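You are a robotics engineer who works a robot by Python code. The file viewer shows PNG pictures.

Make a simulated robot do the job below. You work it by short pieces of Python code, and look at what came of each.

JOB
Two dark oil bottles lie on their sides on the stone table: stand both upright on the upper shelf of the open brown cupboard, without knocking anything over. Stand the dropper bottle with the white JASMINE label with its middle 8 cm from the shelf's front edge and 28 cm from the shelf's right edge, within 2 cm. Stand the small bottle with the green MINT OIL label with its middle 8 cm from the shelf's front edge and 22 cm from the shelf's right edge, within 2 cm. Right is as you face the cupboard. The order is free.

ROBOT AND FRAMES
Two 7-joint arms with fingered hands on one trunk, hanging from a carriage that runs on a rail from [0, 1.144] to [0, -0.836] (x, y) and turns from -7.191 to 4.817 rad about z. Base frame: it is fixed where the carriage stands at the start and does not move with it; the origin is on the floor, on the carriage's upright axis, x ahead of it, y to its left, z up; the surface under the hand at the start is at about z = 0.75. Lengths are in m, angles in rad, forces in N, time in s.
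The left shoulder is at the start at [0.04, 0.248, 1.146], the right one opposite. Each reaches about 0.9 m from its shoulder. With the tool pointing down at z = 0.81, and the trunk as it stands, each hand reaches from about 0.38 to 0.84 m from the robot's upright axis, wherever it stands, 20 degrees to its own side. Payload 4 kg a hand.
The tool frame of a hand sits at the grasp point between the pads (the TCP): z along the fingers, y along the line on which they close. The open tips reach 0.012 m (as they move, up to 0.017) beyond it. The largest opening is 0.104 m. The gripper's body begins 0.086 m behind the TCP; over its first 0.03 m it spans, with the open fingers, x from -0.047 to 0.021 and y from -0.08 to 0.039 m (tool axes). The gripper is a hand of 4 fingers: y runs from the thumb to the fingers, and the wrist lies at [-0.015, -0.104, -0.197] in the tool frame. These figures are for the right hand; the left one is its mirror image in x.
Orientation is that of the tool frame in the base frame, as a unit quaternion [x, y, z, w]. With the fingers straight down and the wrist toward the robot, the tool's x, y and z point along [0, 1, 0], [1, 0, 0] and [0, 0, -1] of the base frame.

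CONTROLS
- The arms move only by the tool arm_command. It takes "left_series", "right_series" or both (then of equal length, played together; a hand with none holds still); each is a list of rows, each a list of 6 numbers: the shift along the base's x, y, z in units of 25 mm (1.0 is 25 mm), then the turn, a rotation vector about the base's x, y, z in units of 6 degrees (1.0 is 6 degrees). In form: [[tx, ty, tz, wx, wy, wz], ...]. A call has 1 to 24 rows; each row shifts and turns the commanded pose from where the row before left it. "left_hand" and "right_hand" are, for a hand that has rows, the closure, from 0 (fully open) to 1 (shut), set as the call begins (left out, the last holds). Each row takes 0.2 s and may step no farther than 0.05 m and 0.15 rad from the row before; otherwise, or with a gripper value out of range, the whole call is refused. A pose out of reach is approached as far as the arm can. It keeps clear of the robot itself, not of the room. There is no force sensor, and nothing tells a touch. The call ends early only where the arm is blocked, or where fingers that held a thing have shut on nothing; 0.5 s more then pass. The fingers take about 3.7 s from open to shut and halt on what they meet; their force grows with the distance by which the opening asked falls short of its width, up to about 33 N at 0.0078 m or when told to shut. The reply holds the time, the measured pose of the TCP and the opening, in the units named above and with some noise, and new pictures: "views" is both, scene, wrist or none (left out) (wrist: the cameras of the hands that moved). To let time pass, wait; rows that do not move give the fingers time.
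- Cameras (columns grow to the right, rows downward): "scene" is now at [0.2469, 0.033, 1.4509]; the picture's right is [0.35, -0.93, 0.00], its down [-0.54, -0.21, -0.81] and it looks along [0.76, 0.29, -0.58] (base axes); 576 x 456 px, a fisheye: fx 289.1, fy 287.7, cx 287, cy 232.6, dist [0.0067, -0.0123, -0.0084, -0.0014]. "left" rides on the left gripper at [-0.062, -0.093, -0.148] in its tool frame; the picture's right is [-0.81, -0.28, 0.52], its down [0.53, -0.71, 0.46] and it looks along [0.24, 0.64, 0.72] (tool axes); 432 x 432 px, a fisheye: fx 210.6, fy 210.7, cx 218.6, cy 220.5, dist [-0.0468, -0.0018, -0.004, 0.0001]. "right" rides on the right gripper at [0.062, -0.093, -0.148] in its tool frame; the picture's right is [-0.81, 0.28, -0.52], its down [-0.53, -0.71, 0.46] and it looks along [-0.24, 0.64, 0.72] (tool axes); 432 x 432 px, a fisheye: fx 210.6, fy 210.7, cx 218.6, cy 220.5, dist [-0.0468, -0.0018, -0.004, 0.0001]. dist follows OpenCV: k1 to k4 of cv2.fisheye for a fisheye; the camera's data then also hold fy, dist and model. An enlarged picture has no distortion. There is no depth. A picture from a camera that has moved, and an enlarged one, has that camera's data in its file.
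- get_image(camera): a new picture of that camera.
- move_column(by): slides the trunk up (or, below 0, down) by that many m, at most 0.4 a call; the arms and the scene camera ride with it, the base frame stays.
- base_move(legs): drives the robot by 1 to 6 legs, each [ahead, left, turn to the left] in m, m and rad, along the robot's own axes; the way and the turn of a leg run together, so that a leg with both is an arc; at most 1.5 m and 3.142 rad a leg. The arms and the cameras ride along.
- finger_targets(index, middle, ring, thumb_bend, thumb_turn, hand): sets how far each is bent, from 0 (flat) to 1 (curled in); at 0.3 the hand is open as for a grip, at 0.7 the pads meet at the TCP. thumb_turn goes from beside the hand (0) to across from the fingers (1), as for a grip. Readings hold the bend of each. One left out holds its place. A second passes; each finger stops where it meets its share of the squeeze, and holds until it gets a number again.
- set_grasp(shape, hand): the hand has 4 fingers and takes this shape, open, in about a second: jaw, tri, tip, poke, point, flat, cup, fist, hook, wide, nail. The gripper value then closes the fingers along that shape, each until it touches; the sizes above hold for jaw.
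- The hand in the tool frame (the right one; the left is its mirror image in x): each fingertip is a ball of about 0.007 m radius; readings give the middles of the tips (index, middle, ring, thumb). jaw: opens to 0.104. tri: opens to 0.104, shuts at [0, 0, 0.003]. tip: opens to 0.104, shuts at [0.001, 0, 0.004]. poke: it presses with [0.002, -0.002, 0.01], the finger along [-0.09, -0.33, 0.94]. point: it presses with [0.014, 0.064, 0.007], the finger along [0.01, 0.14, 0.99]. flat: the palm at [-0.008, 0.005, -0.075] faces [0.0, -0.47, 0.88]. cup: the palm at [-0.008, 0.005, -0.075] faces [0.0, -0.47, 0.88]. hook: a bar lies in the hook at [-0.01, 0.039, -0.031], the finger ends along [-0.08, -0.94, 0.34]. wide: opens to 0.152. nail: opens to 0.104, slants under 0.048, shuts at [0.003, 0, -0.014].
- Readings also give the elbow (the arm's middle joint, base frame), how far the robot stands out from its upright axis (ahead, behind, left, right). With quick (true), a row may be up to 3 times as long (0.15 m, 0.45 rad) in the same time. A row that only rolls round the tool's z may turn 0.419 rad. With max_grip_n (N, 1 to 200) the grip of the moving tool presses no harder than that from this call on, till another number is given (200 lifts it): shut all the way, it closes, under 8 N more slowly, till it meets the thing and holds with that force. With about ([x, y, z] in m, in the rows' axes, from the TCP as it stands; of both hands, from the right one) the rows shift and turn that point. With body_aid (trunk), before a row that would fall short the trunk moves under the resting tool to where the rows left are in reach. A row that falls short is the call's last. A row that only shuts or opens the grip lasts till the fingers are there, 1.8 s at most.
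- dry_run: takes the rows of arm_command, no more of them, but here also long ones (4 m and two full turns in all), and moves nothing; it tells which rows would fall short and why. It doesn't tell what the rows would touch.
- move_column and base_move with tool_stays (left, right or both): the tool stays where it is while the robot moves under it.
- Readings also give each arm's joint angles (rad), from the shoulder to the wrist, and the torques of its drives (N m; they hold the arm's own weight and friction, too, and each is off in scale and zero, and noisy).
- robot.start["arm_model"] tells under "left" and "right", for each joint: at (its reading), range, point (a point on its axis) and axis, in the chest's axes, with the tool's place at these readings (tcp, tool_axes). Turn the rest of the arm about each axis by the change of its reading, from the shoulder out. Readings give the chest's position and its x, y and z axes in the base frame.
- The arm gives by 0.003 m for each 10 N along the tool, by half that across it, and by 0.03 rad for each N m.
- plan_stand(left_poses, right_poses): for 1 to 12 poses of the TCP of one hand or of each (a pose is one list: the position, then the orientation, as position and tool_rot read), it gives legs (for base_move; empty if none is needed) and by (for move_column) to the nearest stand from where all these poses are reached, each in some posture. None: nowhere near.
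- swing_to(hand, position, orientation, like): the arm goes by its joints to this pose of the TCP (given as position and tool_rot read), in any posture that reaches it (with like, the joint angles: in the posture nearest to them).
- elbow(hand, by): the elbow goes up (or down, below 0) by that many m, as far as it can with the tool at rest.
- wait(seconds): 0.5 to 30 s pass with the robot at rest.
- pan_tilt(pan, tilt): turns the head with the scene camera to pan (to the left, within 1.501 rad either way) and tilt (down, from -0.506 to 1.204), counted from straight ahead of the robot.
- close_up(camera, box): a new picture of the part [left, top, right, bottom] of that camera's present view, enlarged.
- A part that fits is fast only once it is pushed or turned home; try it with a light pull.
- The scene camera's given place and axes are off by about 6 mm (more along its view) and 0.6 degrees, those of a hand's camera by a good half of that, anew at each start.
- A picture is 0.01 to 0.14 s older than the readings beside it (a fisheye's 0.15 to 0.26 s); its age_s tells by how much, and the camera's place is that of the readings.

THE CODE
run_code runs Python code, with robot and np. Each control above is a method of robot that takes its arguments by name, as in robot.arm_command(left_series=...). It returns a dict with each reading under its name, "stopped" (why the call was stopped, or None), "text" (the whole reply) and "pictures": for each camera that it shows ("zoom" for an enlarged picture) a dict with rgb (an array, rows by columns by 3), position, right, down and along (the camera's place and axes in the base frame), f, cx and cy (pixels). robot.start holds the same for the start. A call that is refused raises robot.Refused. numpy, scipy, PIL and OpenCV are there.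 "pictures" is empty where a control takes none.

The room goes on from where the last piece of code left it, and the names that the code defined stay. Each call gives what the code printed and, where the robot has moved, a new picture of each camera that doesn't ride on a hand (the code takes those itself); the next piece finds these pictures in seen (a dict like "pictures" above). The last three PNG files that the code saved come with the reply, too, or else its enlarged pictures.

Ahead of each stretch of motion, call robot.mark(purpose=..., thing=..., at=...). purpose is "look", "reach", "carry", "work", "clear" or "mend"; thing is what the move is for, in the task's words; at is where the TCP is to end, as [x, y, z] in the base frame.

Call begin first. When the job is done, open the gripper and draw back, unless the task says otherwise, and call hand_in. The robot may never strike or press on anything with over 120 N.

Request:
begin()

```text
The code runs in /workdir/runs/start0.
time_s: 0.0
left_position: [0.5756, 0.271, 0.9591]
left_tool_rot: [0.707, 0.707, 0.0, 0.0]
left_finger_gap: 0.1037
left_shape: jaw
left_bend: [0.3, 0.3, 0.3, 0.3, 0.97]
left_fingertips: [[-0.0064, 0.0581, 0.0028], [0.0109, 0.0596, 0.0044], [0.0271, 0.0595, -0.0002], [-0.0007, -0.059, 0.0009]]
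left_joint angles: [0.983, 0.99, -0.838, 1.941, 0.899, -1.417, 0.763]
left_joint torques: [13.1, 3.48, 7.76, 3.59, -0.35, 0.59, 0.11]
left_elbow: [0.2153, 0.5077, 1.0535]
right_position: [0.5606, -0.1916, 0.9917]
right_tool_rot: [0.707, 0.707, 0.001, 0.0]
right_finger_gap: 0.1037
right_shape: jaw
right_bend: [0.3, 0.3, 0.3, 0.3, 0.97]
right_fingertips: [[0.0064, 0.0577, 0.0032], [-0.0106, 0.06, 0.0044], [-0.0276, 0.0595, 0.0006], [-0.0001, -0.0589, 0.0022]]
right_joint angles: [1.33, 0.908, -1.175, 1.99, -2.175, 1.473, -2.138]
right_joint torques: [14.19, 1.49, 11.89, -0.03, -0.93, -0.42, 0.0]
right_elbow: [0.2586, -0.4897, 1.1047]
trunk travel left (down, up): [-0.268, 0.495]
robot x, y, heading: [0.0013, 0.0033, -0.003]
stands out: [0.652, 0.094, 0.589, 0.563]
chest position: [-0.0003, 0.0007, 1.1472]
chest axes: [[1.0, 0.0, 0.0], [0.0, 1.0, 0.0], [0.0, 0.0, 1.0]]
head pan, tilt: [0.363, 0.62]
at 0 s; pictures: scene
```

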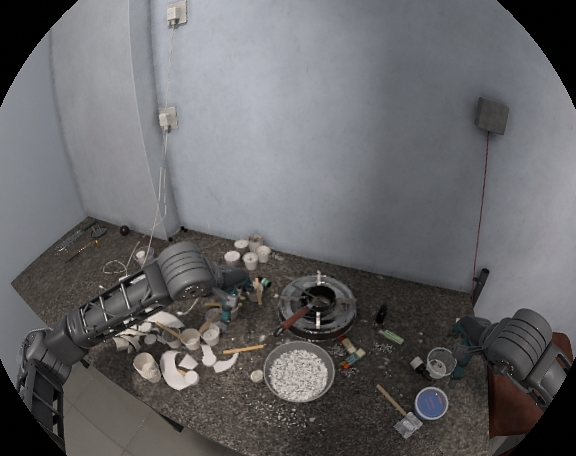

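```python
import numpy as np, cv2, json
from PIL import Image
print(robot.start.keys())
print(robot.start['arm_model'])
p=robot.start['pictures']['scene']
print({k:v for k,v in p.items() if k!='rgb'})
z=robot.close_up(camera='scene',box=[320,270,500,450])
print(z['text'])
Image.fromarray(z['pictures']['zoom']['rgb']).save('z1.png')
r=robot.get_image(camera='right'); Image.fromarray(r['pictures']['right']['rgb']).resize((864,864),Image.LANCZOS).save('r.png')
l=robot.get_image(camera='left'); Image.fromarray(l['pictures']['left']['rgb']).resize((864,864),Image.LANCZOS).save('l.png')
print({k:v for k,v in z['pictures']['zoom'].items() if k!='rgb'})
print({k:v for k,v in r['pictures']['right'].items() if k!='rgb'})
```

```text
dict_keys(['stopped', 'text', 'time_s', 'left_position', 'left_tool_rot', 'left_finger_gap', 'left_shape', 'left_bend', 'left_fingertips', 'left_joint angles', 'left_joint torques', 'left_elbow', 'right_position', 'right_tool_rot', 'right_finger_gap', 'right_shape', 'right_bend', 'right_fingertips', 'right_joint angles', 'right_joint torques', 'right_elbow', 'trunk travel left (down, up)', 'robot x, y, heading', 'stands out', 'chest position', 'chest axes', 'head pan, tilt', 'pictures', 'arm_model'])
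{'left': {'at': [0.98227, 0.9903, -0.83758, 1.94168, 0.89937, -1.41703, 0.76288], 'range': [[-1.15192, 2.96706], [-0.40143, 2.56563], [-2.56563, 2.56563], [0.03491, 2.51327], [-2.86234, 2.86234], [-2.00713, 2.00713], [-3.00197, 3.00197]], 'point': [[0.04, 0.1765, 0.0], [0.04, 0.2483, 0.0], [0.0844, 0.3297, -0.0296], [0.2153, 0.5071, -0.0923], [0.3128, 0.4497, -0.064], [0.4712, 0.2865, 0.0095], [0.5043, 0.2865, -0.0344]], 'axis': [[0.0, -1.0, 0.0], [0.5552, 0.0, 0.8317], [-0.4562, -0.8362, 0.3045], [0.053, -0.3671, -0.9287], [-0.6626, 0.6828, -0.3077], [-0.5519, -0.7229, -0.4157], [-0.6017, 0.0002, 0.7987]], 'slides': [False, False, False, False, False, False, False], 'tcp': [0.5757, 0.2714, -0.1877], 'tool_axes': [[0.0, 1.0, -0.0002], [1.0, 0.0, -0.0001], [-0.0001, -0.0002, -1.0]]}, 'right': {'at': [1.33029, 0.90757, -1.17461, 1.99002, -2.17503, 1.47288, -2.13785], 'range': [[-1.15192, 2.96706], [-0.40143, 2.56563], [-2.56563, 2.56563], [0.03491, 2.51327], [-2.86234, 2.86234], [-2.00713, 2.00713], [-3.00197, 3.00197]], 'point': [[0.04, -0.1765, 0.0], [0.04, -0.2483, 0.0], [0.0982, -0.325, -0.0143], [0.2585, -0.4865, -0.0414], [0.3399, -0.4071, -0.0155], [0.456, -0.2064, 0.0427], [0.4891, -0.2064, -0.0012]], 'axis': [[0.0, -1.0, 0.0], [-0.2382, 0.0, -0.9712], [0.5979, -0.788, -0.1467], [-0.0755, -0.2376, 0.9684], [0.4855, 0.8396, 0.2438], [-0.6739, 0.537, -0.5075], [0.6018, 0.0004, -0.7987]], 'slides': [False, False, False, False, False, False, False], 'tcp': [0.5604, -0.1913, -0.1545], 'tool_axes': [[-0.0004, 1.0, 0.0002], [1.0, 0.0004, 0.0], [0.0, 0.0002, -1.0]]}}
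{'position': array([0.2469, 0.033 , 1.4509]), 'right': array([ 0.3548, -0.9349,  0.    ]), 'down': array([-0.543 , -0.2061, -0.814 ]), 'along': array([ 0.7611,  0.2888, -0.5808]), 'f': 289.1, 'cx': 287.0, 'cy': 232.6, 'fy': 287.7, 'dist': array([ 0.0067, -0.0123, -0.0084, -0.0014]), 'model': 'fisheye', 'age_s': 0.187}
1.64 times; it has an f, cx and cy of its own
{'position': array([0.2469, 0.033 , 1.4509]), 'right': array([ 0.3548, -0.9349,  0.    ]), 'down': array([-0.543 , -0.2061, -0.814 ]), 'along': array([ 0.7611,  0.2888, -0.5808]), 'f': 473.3, 'cx': -50.6, 'cy': -62.2, 'age_s': 0.187}
{'position': array([ 0.4684, -0.1285,  1.1404]), 'right': array([ 0.2758, -0.8098,  0.5179]), 'down': array([-0.7128, -0.5338, -0.455 ]), 'along': array([ 0.6448, -0.2436, -0.7244]), 'f': 210.6, 'cx': 218.6, 'cy': 220.5, 'fy': 210.7, 'dist': array([-0.0468, -0.0018, -0.004 ,  0.0001]), 'model': 'fisheye', 'age_s': 0.177}
at 0 s; pictures: z1.png, r.png, l.png
```

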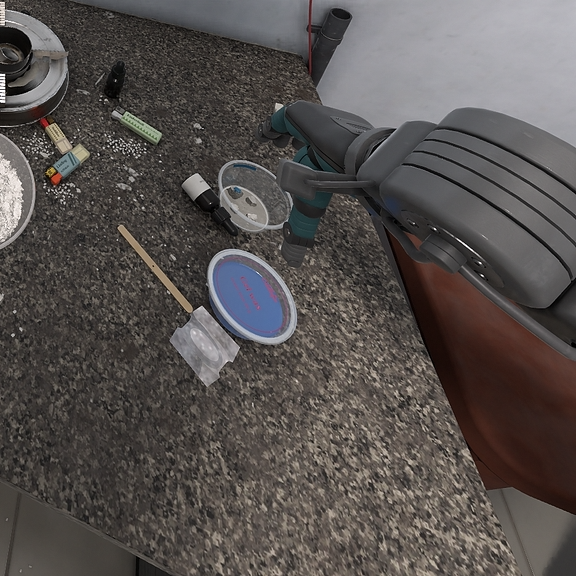

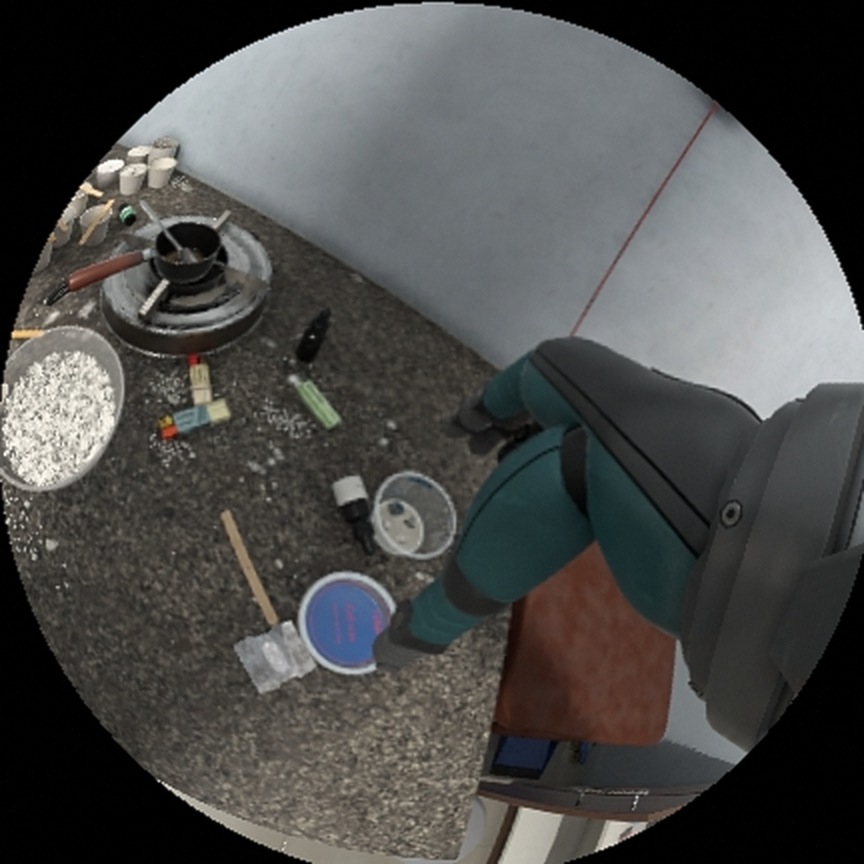

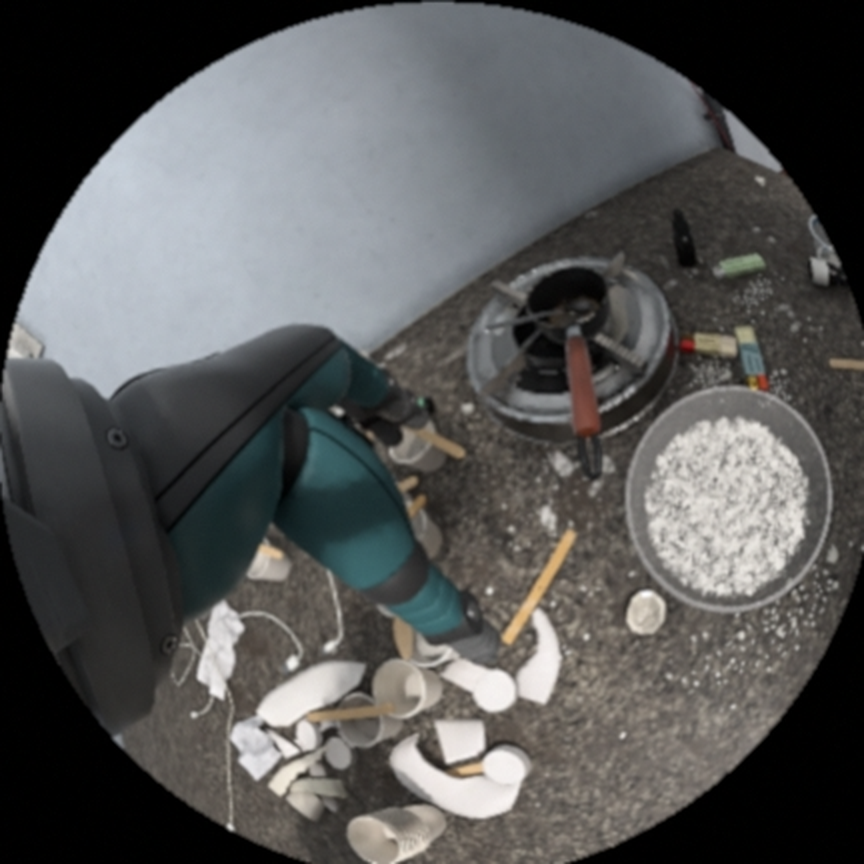

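```python
PICS={}
PICS['s0']=robot.start['pictures']['scene']; PICS['r0']=r['pictures']['right']; PICS['l0']=l['pictures']['left']
def zoom(cam,box,name):
    z=robot.close_up(camera=cam,box=box)
    p=z['pictures']['zoom']; PICS[name]=p
    Image.fromarray(p['rgb']).save(name+'.png')
    print(name,z['text'],p['rgb'].shape)
    return p
zoom('scene',[395,335,465,405],'zj0')
zoom('scene',[225,250,295,320],'zm0')
zoom('scene',[355,290,415,350],'zk0')
```

```text
zj0 4.64 times; it has an f, cx and cy of its own (576, 576, 3)
zm0 7.43 times; it has an f, cx and cy of its own (576, 576, 3)
zk0 7.43 times; it has an f, cx and cy of its own (576, 576, 3)
at 0 s; pictures: zj0.png, zm0.png, zk0.png
```

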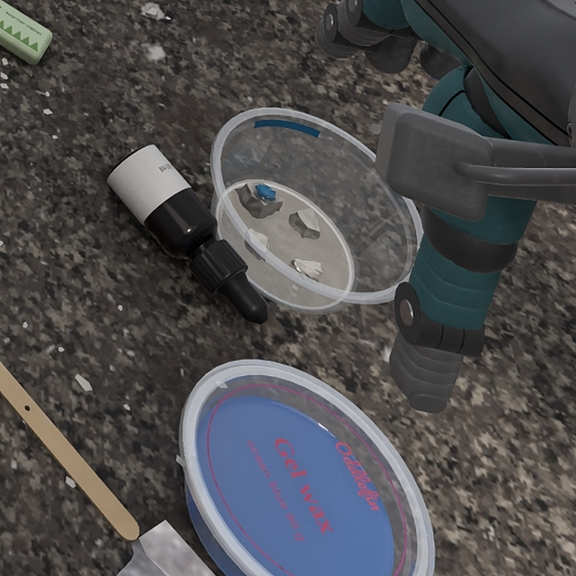

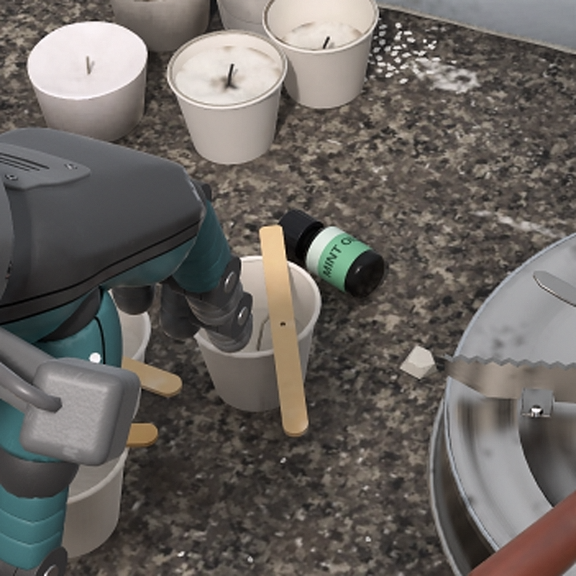

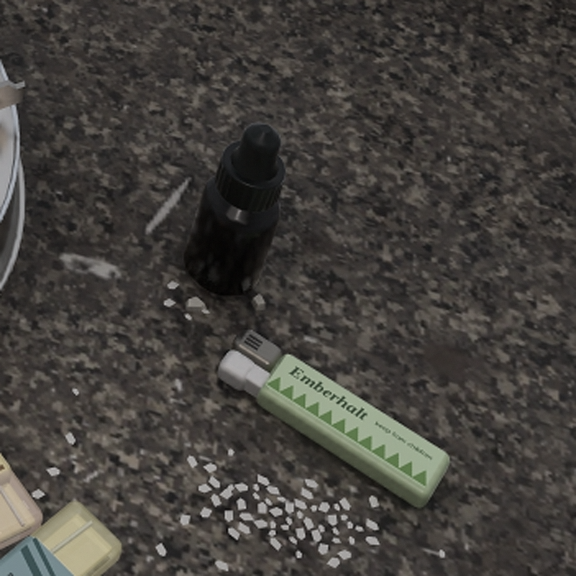

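```python
robot.mark(purpose='look',thing='open brown cupboard',at=list(robot.start['right_position']))
r=robot.pan_tilt(pan=-1.4,tilt=0.5)
print(r['text'])
PICS['s1']=r['pictures']['scene']
Image.fromarray(PICS['s1']['rgb']).resize((1152,912),Image.LANCZOS).save('s1.png')
```

```text
time_s: 2.2
left_position: [0.5756, 0.271, 0.9591]
left_tool_rot: [0.707, 0.707, 0.0, 0.0]
left_finger_gap: 0.1037
left_shape: jaw
left_bend: [0.3, 0.3, 0.3, 0.3, 0.97]
left_fingertips: [[-0.0064, 0.0581, 0.0028], [0.0109, 0.0596, 0.0044], [0.0271, 0.0595, -0.0002], [-0.0007, -0.059, 0.0009]]
left_joint angles: [0.983, 0.99, -0.838, 1.941, 0.899, -1.417, 0.763]
left_joint torques: [13.09, 3.12, 7.81, 3.92, -0.34, 0.55, 0.08]
left_elbow: [0.2153, 0.5077, 1.0535]
right_position: [0.5605, -0.1916, 0.9917]
right_tool_rot: [0.707, 0.707, 0.001, 0.0]
right_finger_gap: 0.1037
right_shape: jaw
right_bend: [0.3, 0.3, 0.3, 0.3, 0.97]
right_fingertips: [[0.0064, 0.0577, 0.0032], [-0.0106, 0.06, 0.0044], [-0.0276, 0.0595, 0.0006], [-0.0001, -0.0589, 0.0022]]
right_joint angles: [1.33, 0.908, -1.175, 1.99, -2.175, 1.473, -2.138]
right_joint torques: [14.14, 1.4, 11.76, -0.39, -0.9, -0.39, -0.03]
right_elbow: [0.2588, -0.4885, 1.1061]
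trunk travel left (down, up): [-0.268, 0.495]
robot x, y, heading: [0.0013, 0.0033, -0.003]
stands out: [0.652, 0.094, 0.589, 0.563]
chest position: [-0.0003, 0.0007, 1.1472]
chest axes: [[1.0, 0.0, 0.0], [0.0, 1.0, 0.0], [0.0, 0.0, 1.0]]
head pan, tilt: [-1.4, 0.497]
at 2 s; pictures: scene, s1.png
```

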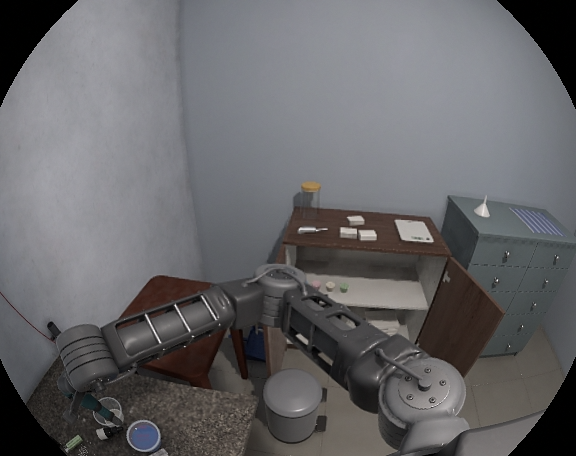

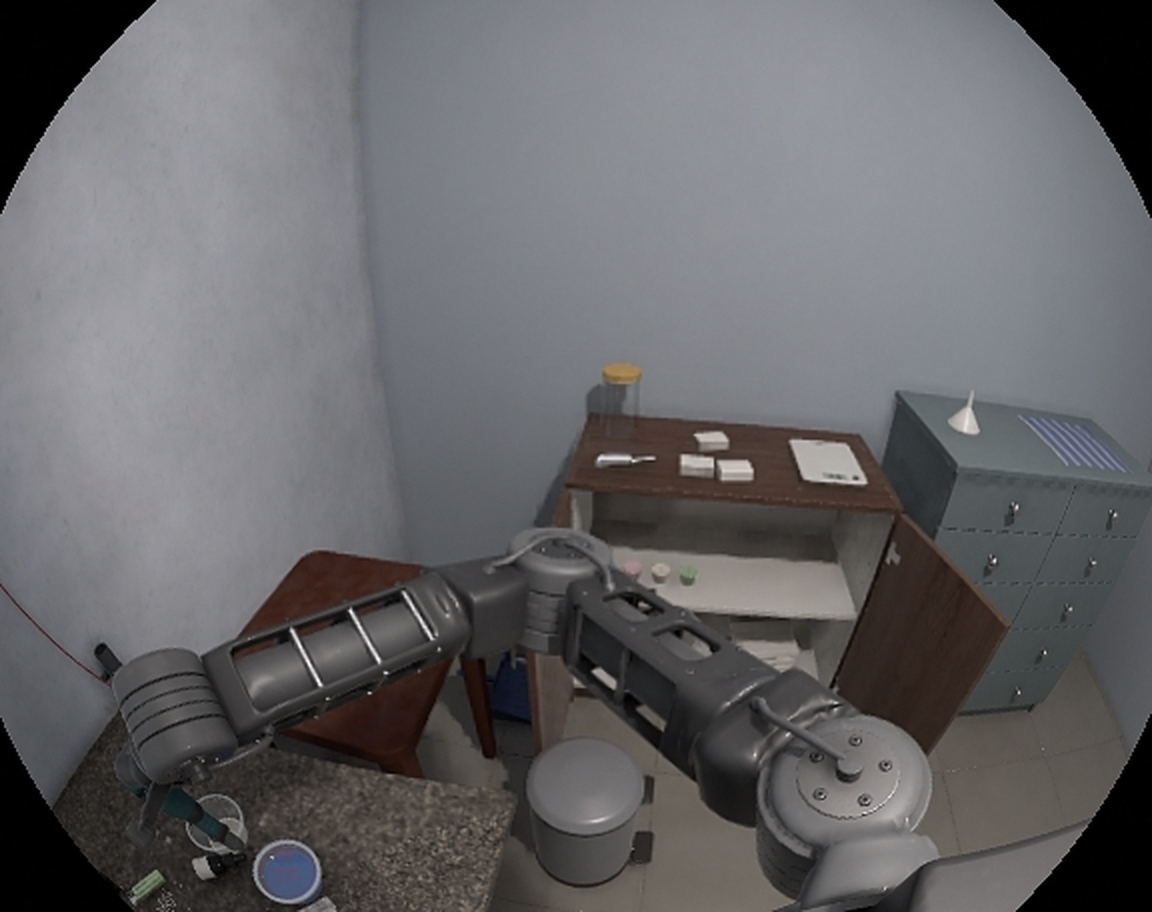

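```python
print({k:v for k,v in PICS['s1'].items() if k!='rgb'})
zoom('scene',[255,170,515,430],'zc1')
zoom('scene',[370,230,470,330],'zc1b')
zoom('scene',[80,390,145,455],'zj1')
def ray(p,u,v):
    if p.get('model')=='fisheye':
        x=(u-p['cx'])/p['f']; y=(v-p['cy'])/p['fy']
        td=np.hypot(x,y); k=p['dist']; th=td
        for i in range(30):
            f=th*(1+k[0]*th**2+k[1]*th**4+k[2]*th**6+k[3]*th**8)-td
            df=1+3*k[0]*th**2+5*k[1]*th**4+7*k[2]*th**6+9*k[3]*th**8
            th-=f/df
        d=np.array([x/td*np.sin(th),y/td*np.sin(th),np.cos(th)]) if td>1e-9 else np.array([0,0,1.])
    else:
        d=np.array([(u-p['cx'])/p['f'],(v-p['cy'])/p.get('fy',p['f']),1.])
    w=d[0]*np.array(p['right'])+d[1]*np.array(p['down'])+d[2]*np.array(p['along'])
    return np.array(p['position']),w/np.linalg.norm(w)
def proj(p,X):
    X=np.array(X,float)-np.array(p['position'])
    d=np.array([X@p['right'],X@p['down'],X@p['along']])
    if p.get('model')=='fisheye':
        rr=np.hypot(d[0],d[1]); th=np.arctan2(rr,d[2]); k=p['dist']
        td=th*(1+k[0]*th**2+k[1]*th**4+k[2]*th**6+k[3]*th**8)
        return np.array([p['cx']+p['f']*td*d[0]/rr,p['cy']+p['fy']*td*d[1]/rr])
    return np.array([p['cx']+p['f']*d[0]/d[2],p['cy']+p.get('fy',p['f'])*d[1]/d[2]])
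def onz(p,u,v,z):
    if isinstance(p,str):p=PICS[p]
    o,d=ray(p,u,v); return o+d*(z-o[2])/d[2]
def tri(*obs):
    A=np.zeros((3,3));b=np.zeros(3);R=[]
    for n,u,v in obs:
        o,d=ray(PICS[n],u,v); M=np.eye(3)-np.outer(d,d);A+=M;b+=M@o;R.append((o,M))
    X=np.linalg.solve(A,b)
    return X,[round(float(np.linalg.norm(M@(X-o))),4) for o,M in R]
np.set_printoptions(precision=4,suppress=True)
for n in ['zc1','zc1b','zj1','zj0','zm0']: print(n,{k:v for k,v in PICS[n].items() if k!='rgb'})
```

```text
{'position': array([ 0.1763, -0.0948,  1.4626]), 'right': array([-0.9855, -0.1698,  0.    ]), 'down': array([-0.0811,  0.4707, -0.8785]), 'along': array([ 0.1492, -0.8658, -0.4777]), 'f': 289.1, 'cx': 287.0, 'cy': 232.6, 'fy': 287.7, 'dist': array([ 0.0067, -0.0123, -0.0084, -0.0014]), 'model': 'fisheye', 'age_s': 0.188}
zc1 1.32 times; it has an f, cx and cy of its own (576, 576, 3)
zc1b 4.18 times; it has an f, cx and cy of its own (576, 576, 3)
zj1 2.85 times; it has an f, cx and cy of its own (576, 576, 3)
zc1 {'position': array([ 0.1763, -0.0948,  1.4626]), 'right': array([-0.9855, -0.1698,  0.    ]), 'down': array([-0.0811,  0.4707, -0.8785]), 'along': array([ 0.1492, -0.8658, -0.4777]), 'f': 380.7, 'cx': 50.4, 'cy': 113.7, 'age_s': 0.188}
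zc1b {'position': array([ 0.1763, -0.0948,  1.4626]), 'right': array([-0.9855, -0.1698,  0.    ]), 'down': array([-0.0811,  0.4707, -0.8785]), 'along': array([ 0.1492, -0.8658, -0.4777]), 'f': 1209.8, 'cx': -357.2, 'cy': 44.7, 'age_s': 0.188}
zj1 {'position': array([ 0.1763, -0.0948,  1.4626]), 'right': array([-0.9855, -0.1698,  0.    ]), 'down': array([-0.0811,  0.4707, -0.8785]), 'along': array([ 0.1492, -0.8658, -0.4777]), 'f': 822.6, 'cx': 1060.6, 'cy': -555.1, 'age_s': 0.188}
zj0 {'position': array([0.2469, 0.033 , 1.4509]), 'right': array([ 0.3548, -0.9349,  0.    ]), 'down': array([-0.543 , -0.2061, -0.814 ]), 'along': array([ 0.7611,  0.2888, -0.5808]), 'f': 1341.5, 'cx': -550.3, 'cy': -522.4, 'age_s': 0.187}
zm0 {'position': array([0.2469, 0.033 , 1.4509]), 'right': array([ 0.3548, -0.9349,  0.    ]), 'down': array([-0.543 , -0.2061, -0.814 ]), 'along': array([ 0.7611,  0.2888, -0.5808]), 'f': 2148.7, 'cx': 498.5, 'cy': -119.3, 'age_s': 0.187}
at 2 s; pictures: zc1.png, zc1b.png, zj1.png
```

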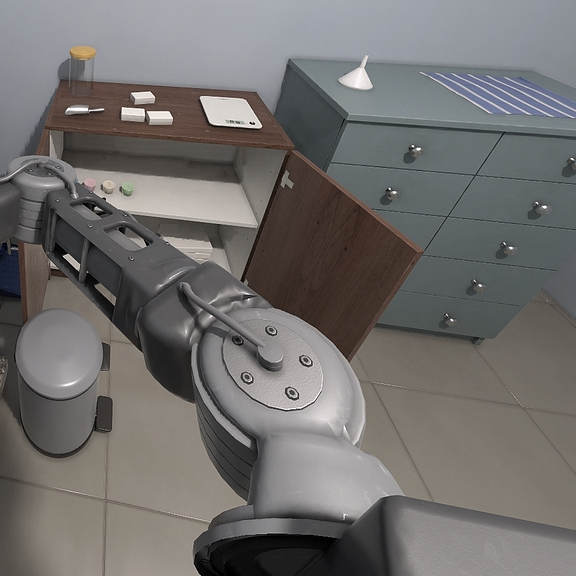

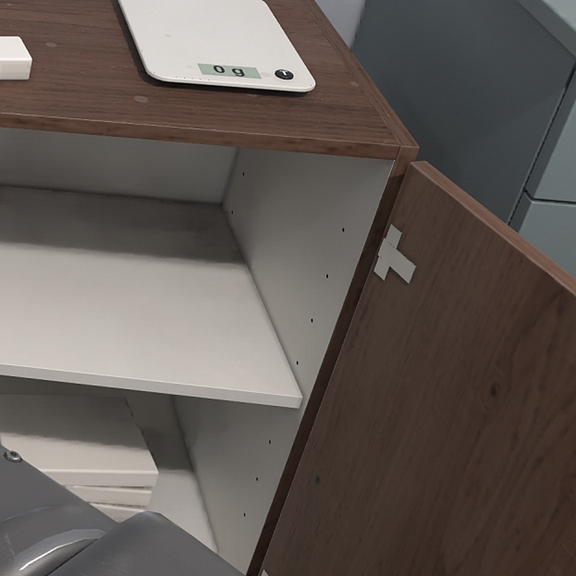

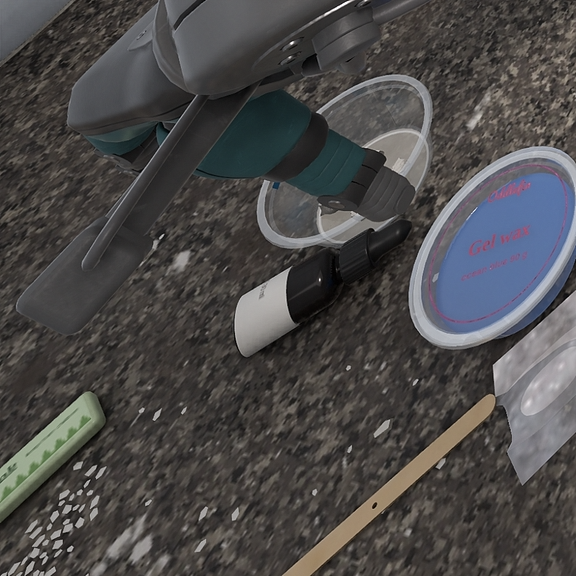

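```python
zoom('right',[150,215,240,305],'zjr0')
zoom('right',[30,70,100,140],'zmr0')
zoom('left',[175,165,255,245],'zml0')
```

```text
zjr0 4.32 times; it has an f, cx and cy of its own (432, 432, 3)
zmr0 1.23 times; it has an f, cx and cy of its own (432, 432, 3)
zml0 5.17 times; it has an f, cx and cy of its own (432, 432, 3)
at 2 s; pictures: zjr0.png, zmr0.png, zml0.png
```

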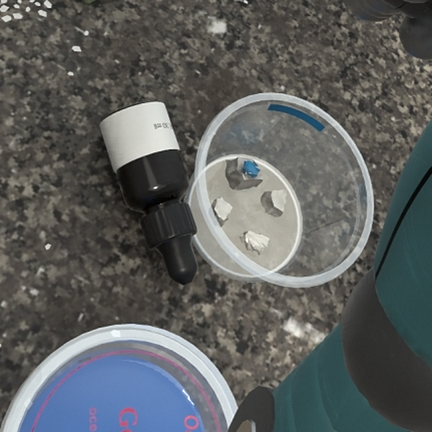

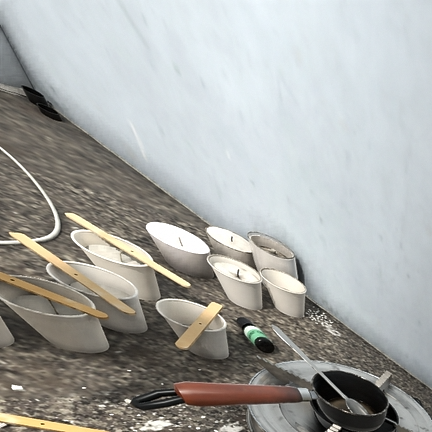

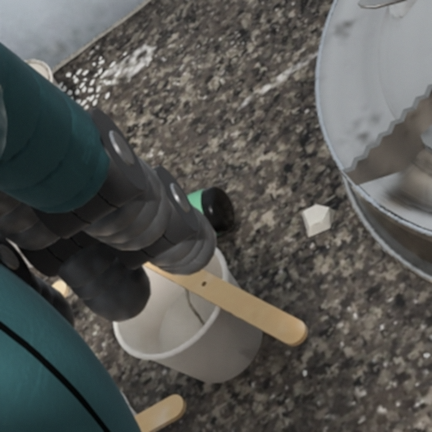

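```python
print('jas tip',tri(('zj0',262,318),('zj1',408,225),('zjr0',185,280)))
print('stick hole',tri(('zj0',27,408),('zj1',374,505)))
print('white chip',tri(('zj0',157,52),('zj1',181,260),('zjr0',218,27)))
print('mint chip',tri(('zm0',418,362),('zml0',317,220)))
print('stick hole m',tri(('zm0',283,324),('zml0',204,284)))
print('stick end m',tri(('zm0',296,433),('zml0',305,335),('zmr0',179,347)))
print('mint base',tri(('zm0',368,276),('zml0',224,212),('zmr0',267,347)))
def ortho(n,x0,x1,y0,y1,z,res=0.0004):
    p=PICS[n] if isinstance(n,str) else n
    xs=np.arange(x1,x0,-res); ys=np.arange(y1,y0,-res)
    X,Y=np.meshgrid(xs,ys,indexing='ij')
    P=np.stack([X,Y,np.full_like(X,z)],-1)-p['position']
    a=P@p['right'];b=P@p['down'];c=P@p['along']
    if p.get('model')=='fisheye':
        rr=np.hypot(a,b);th=np.arctan2(rr,c);k=p['dist'];td=th*(1+k[0]*th**2+k[1]*th**4+k[2]*th**6+k[3]*th**8)
        u=p['cx']+p['f']*td*a/rr;v=p['cy']+p['fy']*td*b/rr
    else:
        u=p['cx']+p['f']*a/c;v=p['cy']+p['f']*b/c
    im=cv2.remap(p['rgb'],u.astype(np.float32),v.astype(np.float32),cv2.INTER_CUBIC)
    return im
def grid(im,x0,x1,y0,y1,res=0.0004,step=0.02):
    im=im.copy()
    for x in np.arange(np.ceil(x0/step)*step,x1,step):
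        r_=int(round((x1-x)/res)); cv2.line(im,(0,r_),(8,r_),(255,255,0),1); cv2.putText(im,'%.2f'%x,(10,r_+4),0,0.35,(255,255,0),1)
        for y in np.arange(np.ceil(y0/step)*step,y1,step):
            cv2.circle(im,(int(round((y1-y)/res)),r_),1,(255,255,0),-1)
    for y in np.arange(np.ceil(y0/step)*step,y1,step):
        c_=int(round((y1-y)/res)); cv2.putText(im,'%.2f'%y,(c_-14,10),0,0.35,(255,255,0),1)
    return im
B=(0.44,0.66,-0.26,-0.06)
Image.fromarray(np.hstack([grid(ortho(n,*B,0.766),*B) for n in ['zj0','zj1','zjr0']])).save('o1.png')
B=(0.62,0.86,0.22,0.46)
Image.fromarray(np.hstack([grid(ortho(n,*B,0.762),*B) for n in ['zm0','zml0']])).save('o2.png')
```

```text
jas tip (array([ 0.6572, -0.2457,  0.7252]), [0.0147, 0.0091, 0.0106])
stick hole (array([ 0.65  , -0.1595,  0.5871]), [0.002, 0.002])
white chip (array([ 0.8834, -0.2288,  0.613 ]), [0.007, 0.0032, 0.0082])
mint chip (array([0.8034, 0.2792, 0.7655]), [0.005, 0.005])
stick hole m (array([0.7866, 0.3305, 0.7873]), [0.0042, 0.0042])
stick end m (array([0.7267, 0.2965, 0.7956]), [0.0072, 0.0033, 0.0048])
mint base (array([0.8496, 0.3216, 0.7533]), [0.007, 0.0042, 0.0037])
at 2 s; pictures: o1.png, o2.png
```

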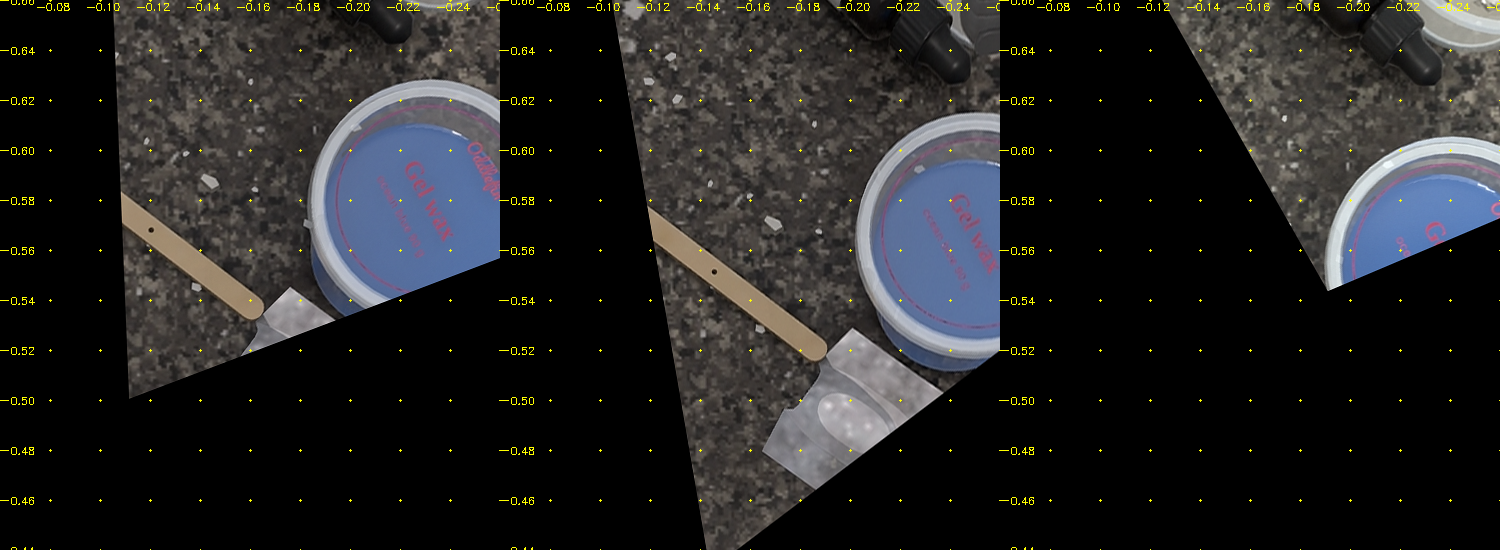

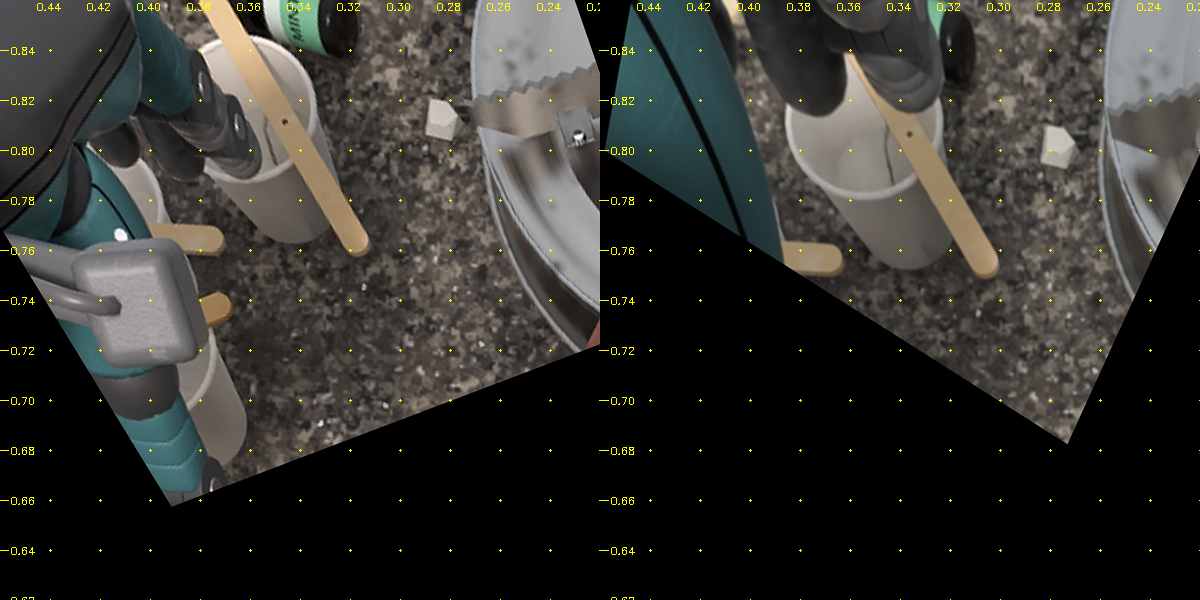

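```python
import time
PICS['z1']=z['pictures']['zoom']
CAM={}
for n in PICS:
    CAM[n]='scene'
for n in ['r0','zjr0','zmr0']:CAM[n]='right'
for n in ['l0','zml0']:CAM[n]='left'
def zoom(cam,box,name,save=True):
    z=robot.close_up(camera=cam,box=[int(round(b)) for b in box])
    p=z['pictures']['zoom']; PICS[name]=p; CAM[name]=cam
    if save:
        Image.fromarray(p['rgb']).save(name+'.png')
        print(name,z['text'],p['rgb'].shape)
    return p
t=time.time()
VIEW={'s0':['z1','zj0','zm0','zk0'],'s1':['zj1'],'r0':['zjr0'],'l0':['zml0']}
for i,b in enumerate([[40,385,110,455],[130,375,210,455],[185,380,260,455]]):
    zoom('scene',b,'s1_%d'%i,False);VIEW['s1'].append('s1_%d'%i)
i=0
for u in [20,90,160]:
    for v in [120,190,260,330]:
        try:
            zoom('right',[u,v,u+90,v+90],'r0_%d'%i,False);VIEW['r0'].append('r0_%d'%i);i+=1
        except Exception as e: print(u,v,e)
i=0
for u in [200,270,340]:
    for v in [80,150,220,290]:
        try:
            zoom('left',[u,v,u+90,v+90],'l0_%d'%i,False);VIEW['l0'].append('l0_%d'%i);i+=1
        except Exception as e: print(u,v,e)
print(time.time()-t)
def mosaic(names,B,z,res,pics=None):
    out=None;best=None
    for n in names:
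        p=(pics or PICS)[n] if isinstance(n,str) else n
        im=ortho(p,*B,z,res)
        q=dict(p);q['rgb']=np.full(p['rgb'].shape[:2],255,np.uint8);q['rgb'][:2]=0;q['rgb'][-2:]=0;q['rgb'][:,:2]=0;q['rgb'][:,-2:]=0
        m=(ortho(q,*B,z,res)>250)&(im.sum(-1)>0)
        if out is None: out=np.zeros_like(im);best=np.zeros(m.shape)
        s=m*p['f'];u=s>best;out[u]=im[u];best[u]=s[u]
    return out
B=(0.3,1.05,-0.4,0.5)
MO={v:mosaic(VIEW[v],B,0.75,0.0007) for v in VIEW}
Image.fromarray(np.vstack([np.hstack([MO['s0'],MO['s1']]),np.hstack([MO['r0'],MO['l0']])])).resize((1600,1333)).save('mo.png')
```

```text
18.71429705619812
at 2 s; pictures: mo.png
```

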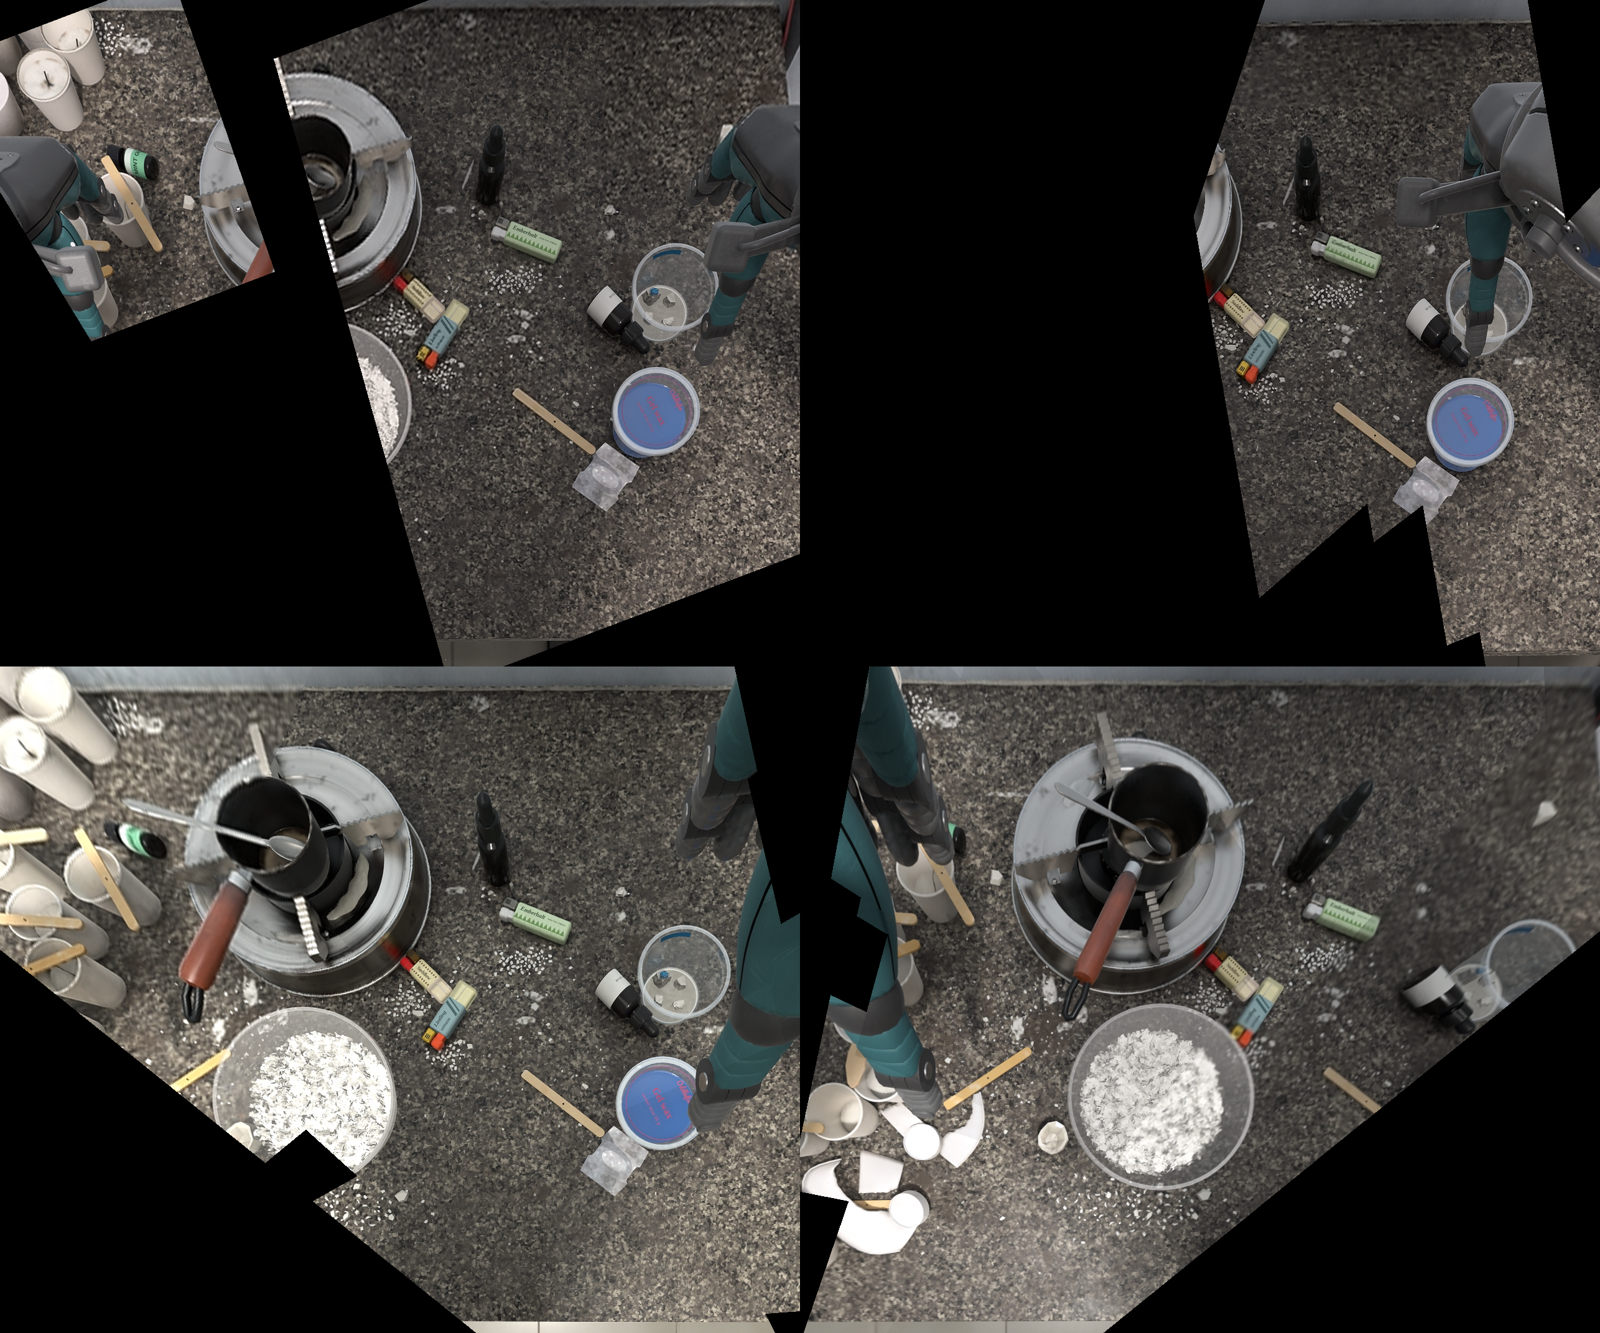

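```python
from scipy.spatial.transform import Rotation as Rot
from scipy.optimize import least_squares
def gray(im):
    g=cv2.cvtColor(im,cv2.COLOR_RGB2GRAY).astype(np.float32)
    return cv2.GaussianBlur(g,(0,0),1.0)-cv2.GaussianBlur(g,(0,0),8)
def match(a,b,B,res,z,win=20,srch=55,step=30,thr=0.72):
    ga,gb=gray(a),gray(b);ma=a.sum(-1)>0;mb=b.sum(-1)>0;out=[]
    H,W=ga.shape
    for i in range(win,H-win,step):
        for j in range(win,W-win,step):
            if not ma[i-win:i+win+1,j-win:j+win+1].all() or not mb[i,j]:continue
            i0,i1,j0,j1=max(0,i-win-srch),min(H,i+win+srch+1),max(0,j-win-srch),min(W,j+win+srch+1)
            T=ga[i-win:i+win+1,j-win:j+win+1]
            if T.std()<2: continue
            c=cv2.matchTemplate(gb[i0:i1,j0:j1],T,cv2.TM_CCOEFF_NORMED)
            _,mx,_,(x,y)=cv2.minMaxLoc(c)
            if mx<thr or x==0 or y==0 or x==c.shape[1]-1 or y==c.shape[0]-1:continue
            c2=c.copy();c2[max(0,y-6):y+7,max(0,x-6):x+7]=-1
            if c2.max()>mx-0.25:continue
            dx=(c[y,x-1]-c[y,x+1])/(2*(c[y,x-1]-2*c[y,x]+c[y,x+1]));dy=(c[y-1,x]-c[y+1,x])/(2*(c[y-1,x]-2*c[y,x]+c[y+1,x]))
            out.append([[B[1]-i*res,B[3]-j*res,z],[B[1]-(i0+y+dy+win)*res,B[3]-(j0+x+dx+win)*res,z]])
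    return np.array(out)
def camR(p): return np.stack([p['right'],p['down'],p['along']],1)
def todir(p,P):
    d=(P-p['position'])@camR(p);return d/np.linalg.norm(d,axis=1,keepdims=True)
OBS=[]
import itertools
for a,b in itertools.combinations(VIEW,2):
    m=match(MO[a],MO[b],B,0.0007,0.75)
    print(a,b,len(m), np.median(m[:,1]-m[:,0],0) if len(m) else '')
    if len(m): OBS.append((a,b,todir(PICS[a],m[:,0]),todir(PICS[b],m[:,1])))
CI={'scene':0,'left':1,'right':2}
def corr(p,c):
    R=camR(p); return p['position']+R@c[:3], R@Rot.from_rotvec(c[3:6]).as_matrix()
def hit(n,d,x):
    o,R=corr(PICS[n],x[6*CI[CAM[n]]:][:6]);w=d@R.T
    return o+w*((x[18]-o[2])/w[:,2])[:,None]
SIG=np.array([.004,.004,.006,.007,.007,.007]+[.0025,.0025,.0035,.004,.004,.004]*2)
def resid(x):
    rs=[]
    for a,b,da,db in OBS:
        e=(hit(a,da,x)-hit(b,db,x))[:,:2].ravel()/0.001
        rs.append(np.sign(e)*np.sqrt(2*np.log1p(e**2/2)))
    return np.concatenate(rs+[x[:18]/SIG,[(x[18]-0.75)/0.01]])
x0=np.zeros(19);x0[18]=0.75
sol=least_squares(resid,x0,x_scale=0.005);XC=sol.x
print(XC[:18].reshape(3,6),XC[18])
print('sd',np.sqrt(np.diag(np.linalg.inv(sol.jac.T@sol.jac))))
for a,b,da,db in OBS:
    e=(hit(a,da,XC)-hit(b,db,XC))[:,:2];print(a,b,np.median(e,0),np.median(np.abs(e),0))
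```

```text
s0 s1 325 [-0.0165 -0.0235  0.    ]
s0 r0 460 [-0.0175 -0.0114  0.    ]
s0 l0 319 [-0.013  -0.0124  0.    ]
s1 r0 321 [-0.0004  0.012   0.    ]
s1 l0 184 [0.0044 0.011  0.    ]
r0 l0 326 [0.0042 0.0005 0.    ]
[[ 0.      0.0041 -0.0156 -0.0043  0.0053  0.0054]
 [ 0.0012  0.0025 -0.0028  0.0035  0.0015 -0.0009]
 [-0.0016  0.0004 -0.0034  0.0055  0.0002  0.001 ]] 0.7576549312373396
sd [0.0002 0.0019 0.001  0.0003 0.0019 0.0012 0.0015 0.0011 0.0024 0.0012
 0.001  0.0015 0.0012 0.0012 0.0022 0.0011 0.0011 0.0016 0.0033]
s0 s1 [-0. -0.] [0.0002 0.0002]
s0 r0 [-0.0001 -0.    ] [0.0001 0.0002]
s0 l0 [-0. -0.] [0.0002 0.0002]
s1 r0 [-0.  0.] [0.0001 0.0001]
s1 l0 [-0.     -0.0002] [0.0001 0.0002]
r0 l0 [-0.     -0.0001] [0.0002 0.0002]
at 2 s; pictures: none, as the robot has not moved
```

```python
def C(n):
    p=dict(PICS[n]);o,R=corr(p,XC[6*CI[CAM[n]]:][:6]);p['position']=o;p['right'],p['down'],p['along']=R.T;return p
def onp(n,u,v,ax,val):
    o,d=ray(C(n),u,v);return o+d*(val-o[ax])/d[ax]
def tri(*obs):
    A=np.zeros((3,3));b=np.zeros(3);R=[]
    for n,u,v in obs:
        o,d=ray(C(n),u,v); M=np.eye(3)-np.outer(d,d);A+=M;b+=M@o;R.append((o,M))
    X=np.linalg.solve(A,b)
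    return X,[round(float(np.linalg.norm(M@(X-o))),4) for o,M in R]
f=onp('zc1',478,344,2,0);print('drawer foot',f)
t=onp('zc1',345,121,1,f[1]+0.02);print('drawer top fl',t)
b=onp('zc1',290,59,2,t[2]);print('drawer top bl',b, onp('zc1',533,71,2,t[2]))
cb=onp('zc1',257,92,1,b[1]);print('cup top back r',cb,onp('zc1',61,80,1,b[1]))
cf=onp('zc1',293,147,2,cb[2]);print('cup top front r',cf,onp('zc1',44,126,2,cb[2]))
s=onp('zc1b',301,398,1,cf[1]-0.02);print('shelf fr',s,onp('zc1b',0,364,2,s[2]),onp('zc1b',222,205,2,s[2]))
print('door r',onp('zc1',423,251,2,cb[2]))
print('cup bottom l',onp('s1',287,349,2,0.0))
print('bin',onp('s1',293,441,2,0.0))
print('table corner',onp('s1',259,396,2,0.755))
print('jas tip',tri(('zj0',262,318),('zj1',408,225),('zjr0',185,280)))
print('stick hole',tri(('zj0',27,408),('zj1',374,505)))
print('stick hole m',tri(('zm0',283,324),('zml0',204,284)))
print('stick end m',tri(('zm0',296,433),('zml0',305,335),('zmr0',179,347)))
print('stick end2 m',tri(('zm0',271,226),('zmr0',218,303)))
print('mint base',tri(('zm0',368,276),('zml0',224,212),('zmr0',267,347)))
B=(0.58,0.78,-0.32,-0.12)
Image.fromarray(np.hstack([grid(ortho(C(n),*B,0.772),*B) for n in ['zj0','zj1','zjr0']])).save('o1.png')
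B=(0.70,0.98,0.22,0.46)
Image.fromarray(np.hstack([grid(ortho(C(n),*B,0.768),*B) for n in ['zm0','zml0','zmr0']])).save('o2.png')
```

```text
drawer foot [-1.2882 -1.1781  0.    ]
drawer top fl [-0.5094 -1.1581  0.9169]
drawer top bl [-0.5444 -1.6734  0.9169] [-1.3907 -1.6801  0.9169]
cup top back r [-0.4566 -1.6734  0.7626] [ 0.3886 -1.6734  0.7598]
cup top front r [-0.4451 -1.2451  0.7626] [ 0.3914 -1.2481  0.7626]
shelf fr [-0.4314 -1.2651  0.391 ] [-0.0795 -1.266   0.391 ] [-0.4352 -1.6594  0.391 ]
door r [-0.5742 -0.8296  0.7626]
cup bottom l [ 0.3635 -1.2115  0.    ]
bin [ 0.2328 -0.6006  0.    ]
table corner [ 0.3118 -0.4498  0.755 ]
jas tip (array([ 0.6258, -0.2299,  0.7721]), [0.0001, 0.0003, 0.0004])
stick hole (array([ 0.5535, -0.1302,  0.7626]), [0.0001, 0.0001])
stick hole m (array([0.7696, 0.3214, 0.7981]), [0.0, 0.0])
stick end m (array([0.7158, 0.2901, 0.8036]), [0.0005, 0.0004, 0.0003])
stick end2 m (array([0.8144, 0.3473, 0.8034]), [0.0004, 0.0004])
mint base (array([0.8342, 0.3129, 0.7647]), [0.0007, 0.0015, 0.0008])
at 2 s; pictures: o1.png, o2.png
```

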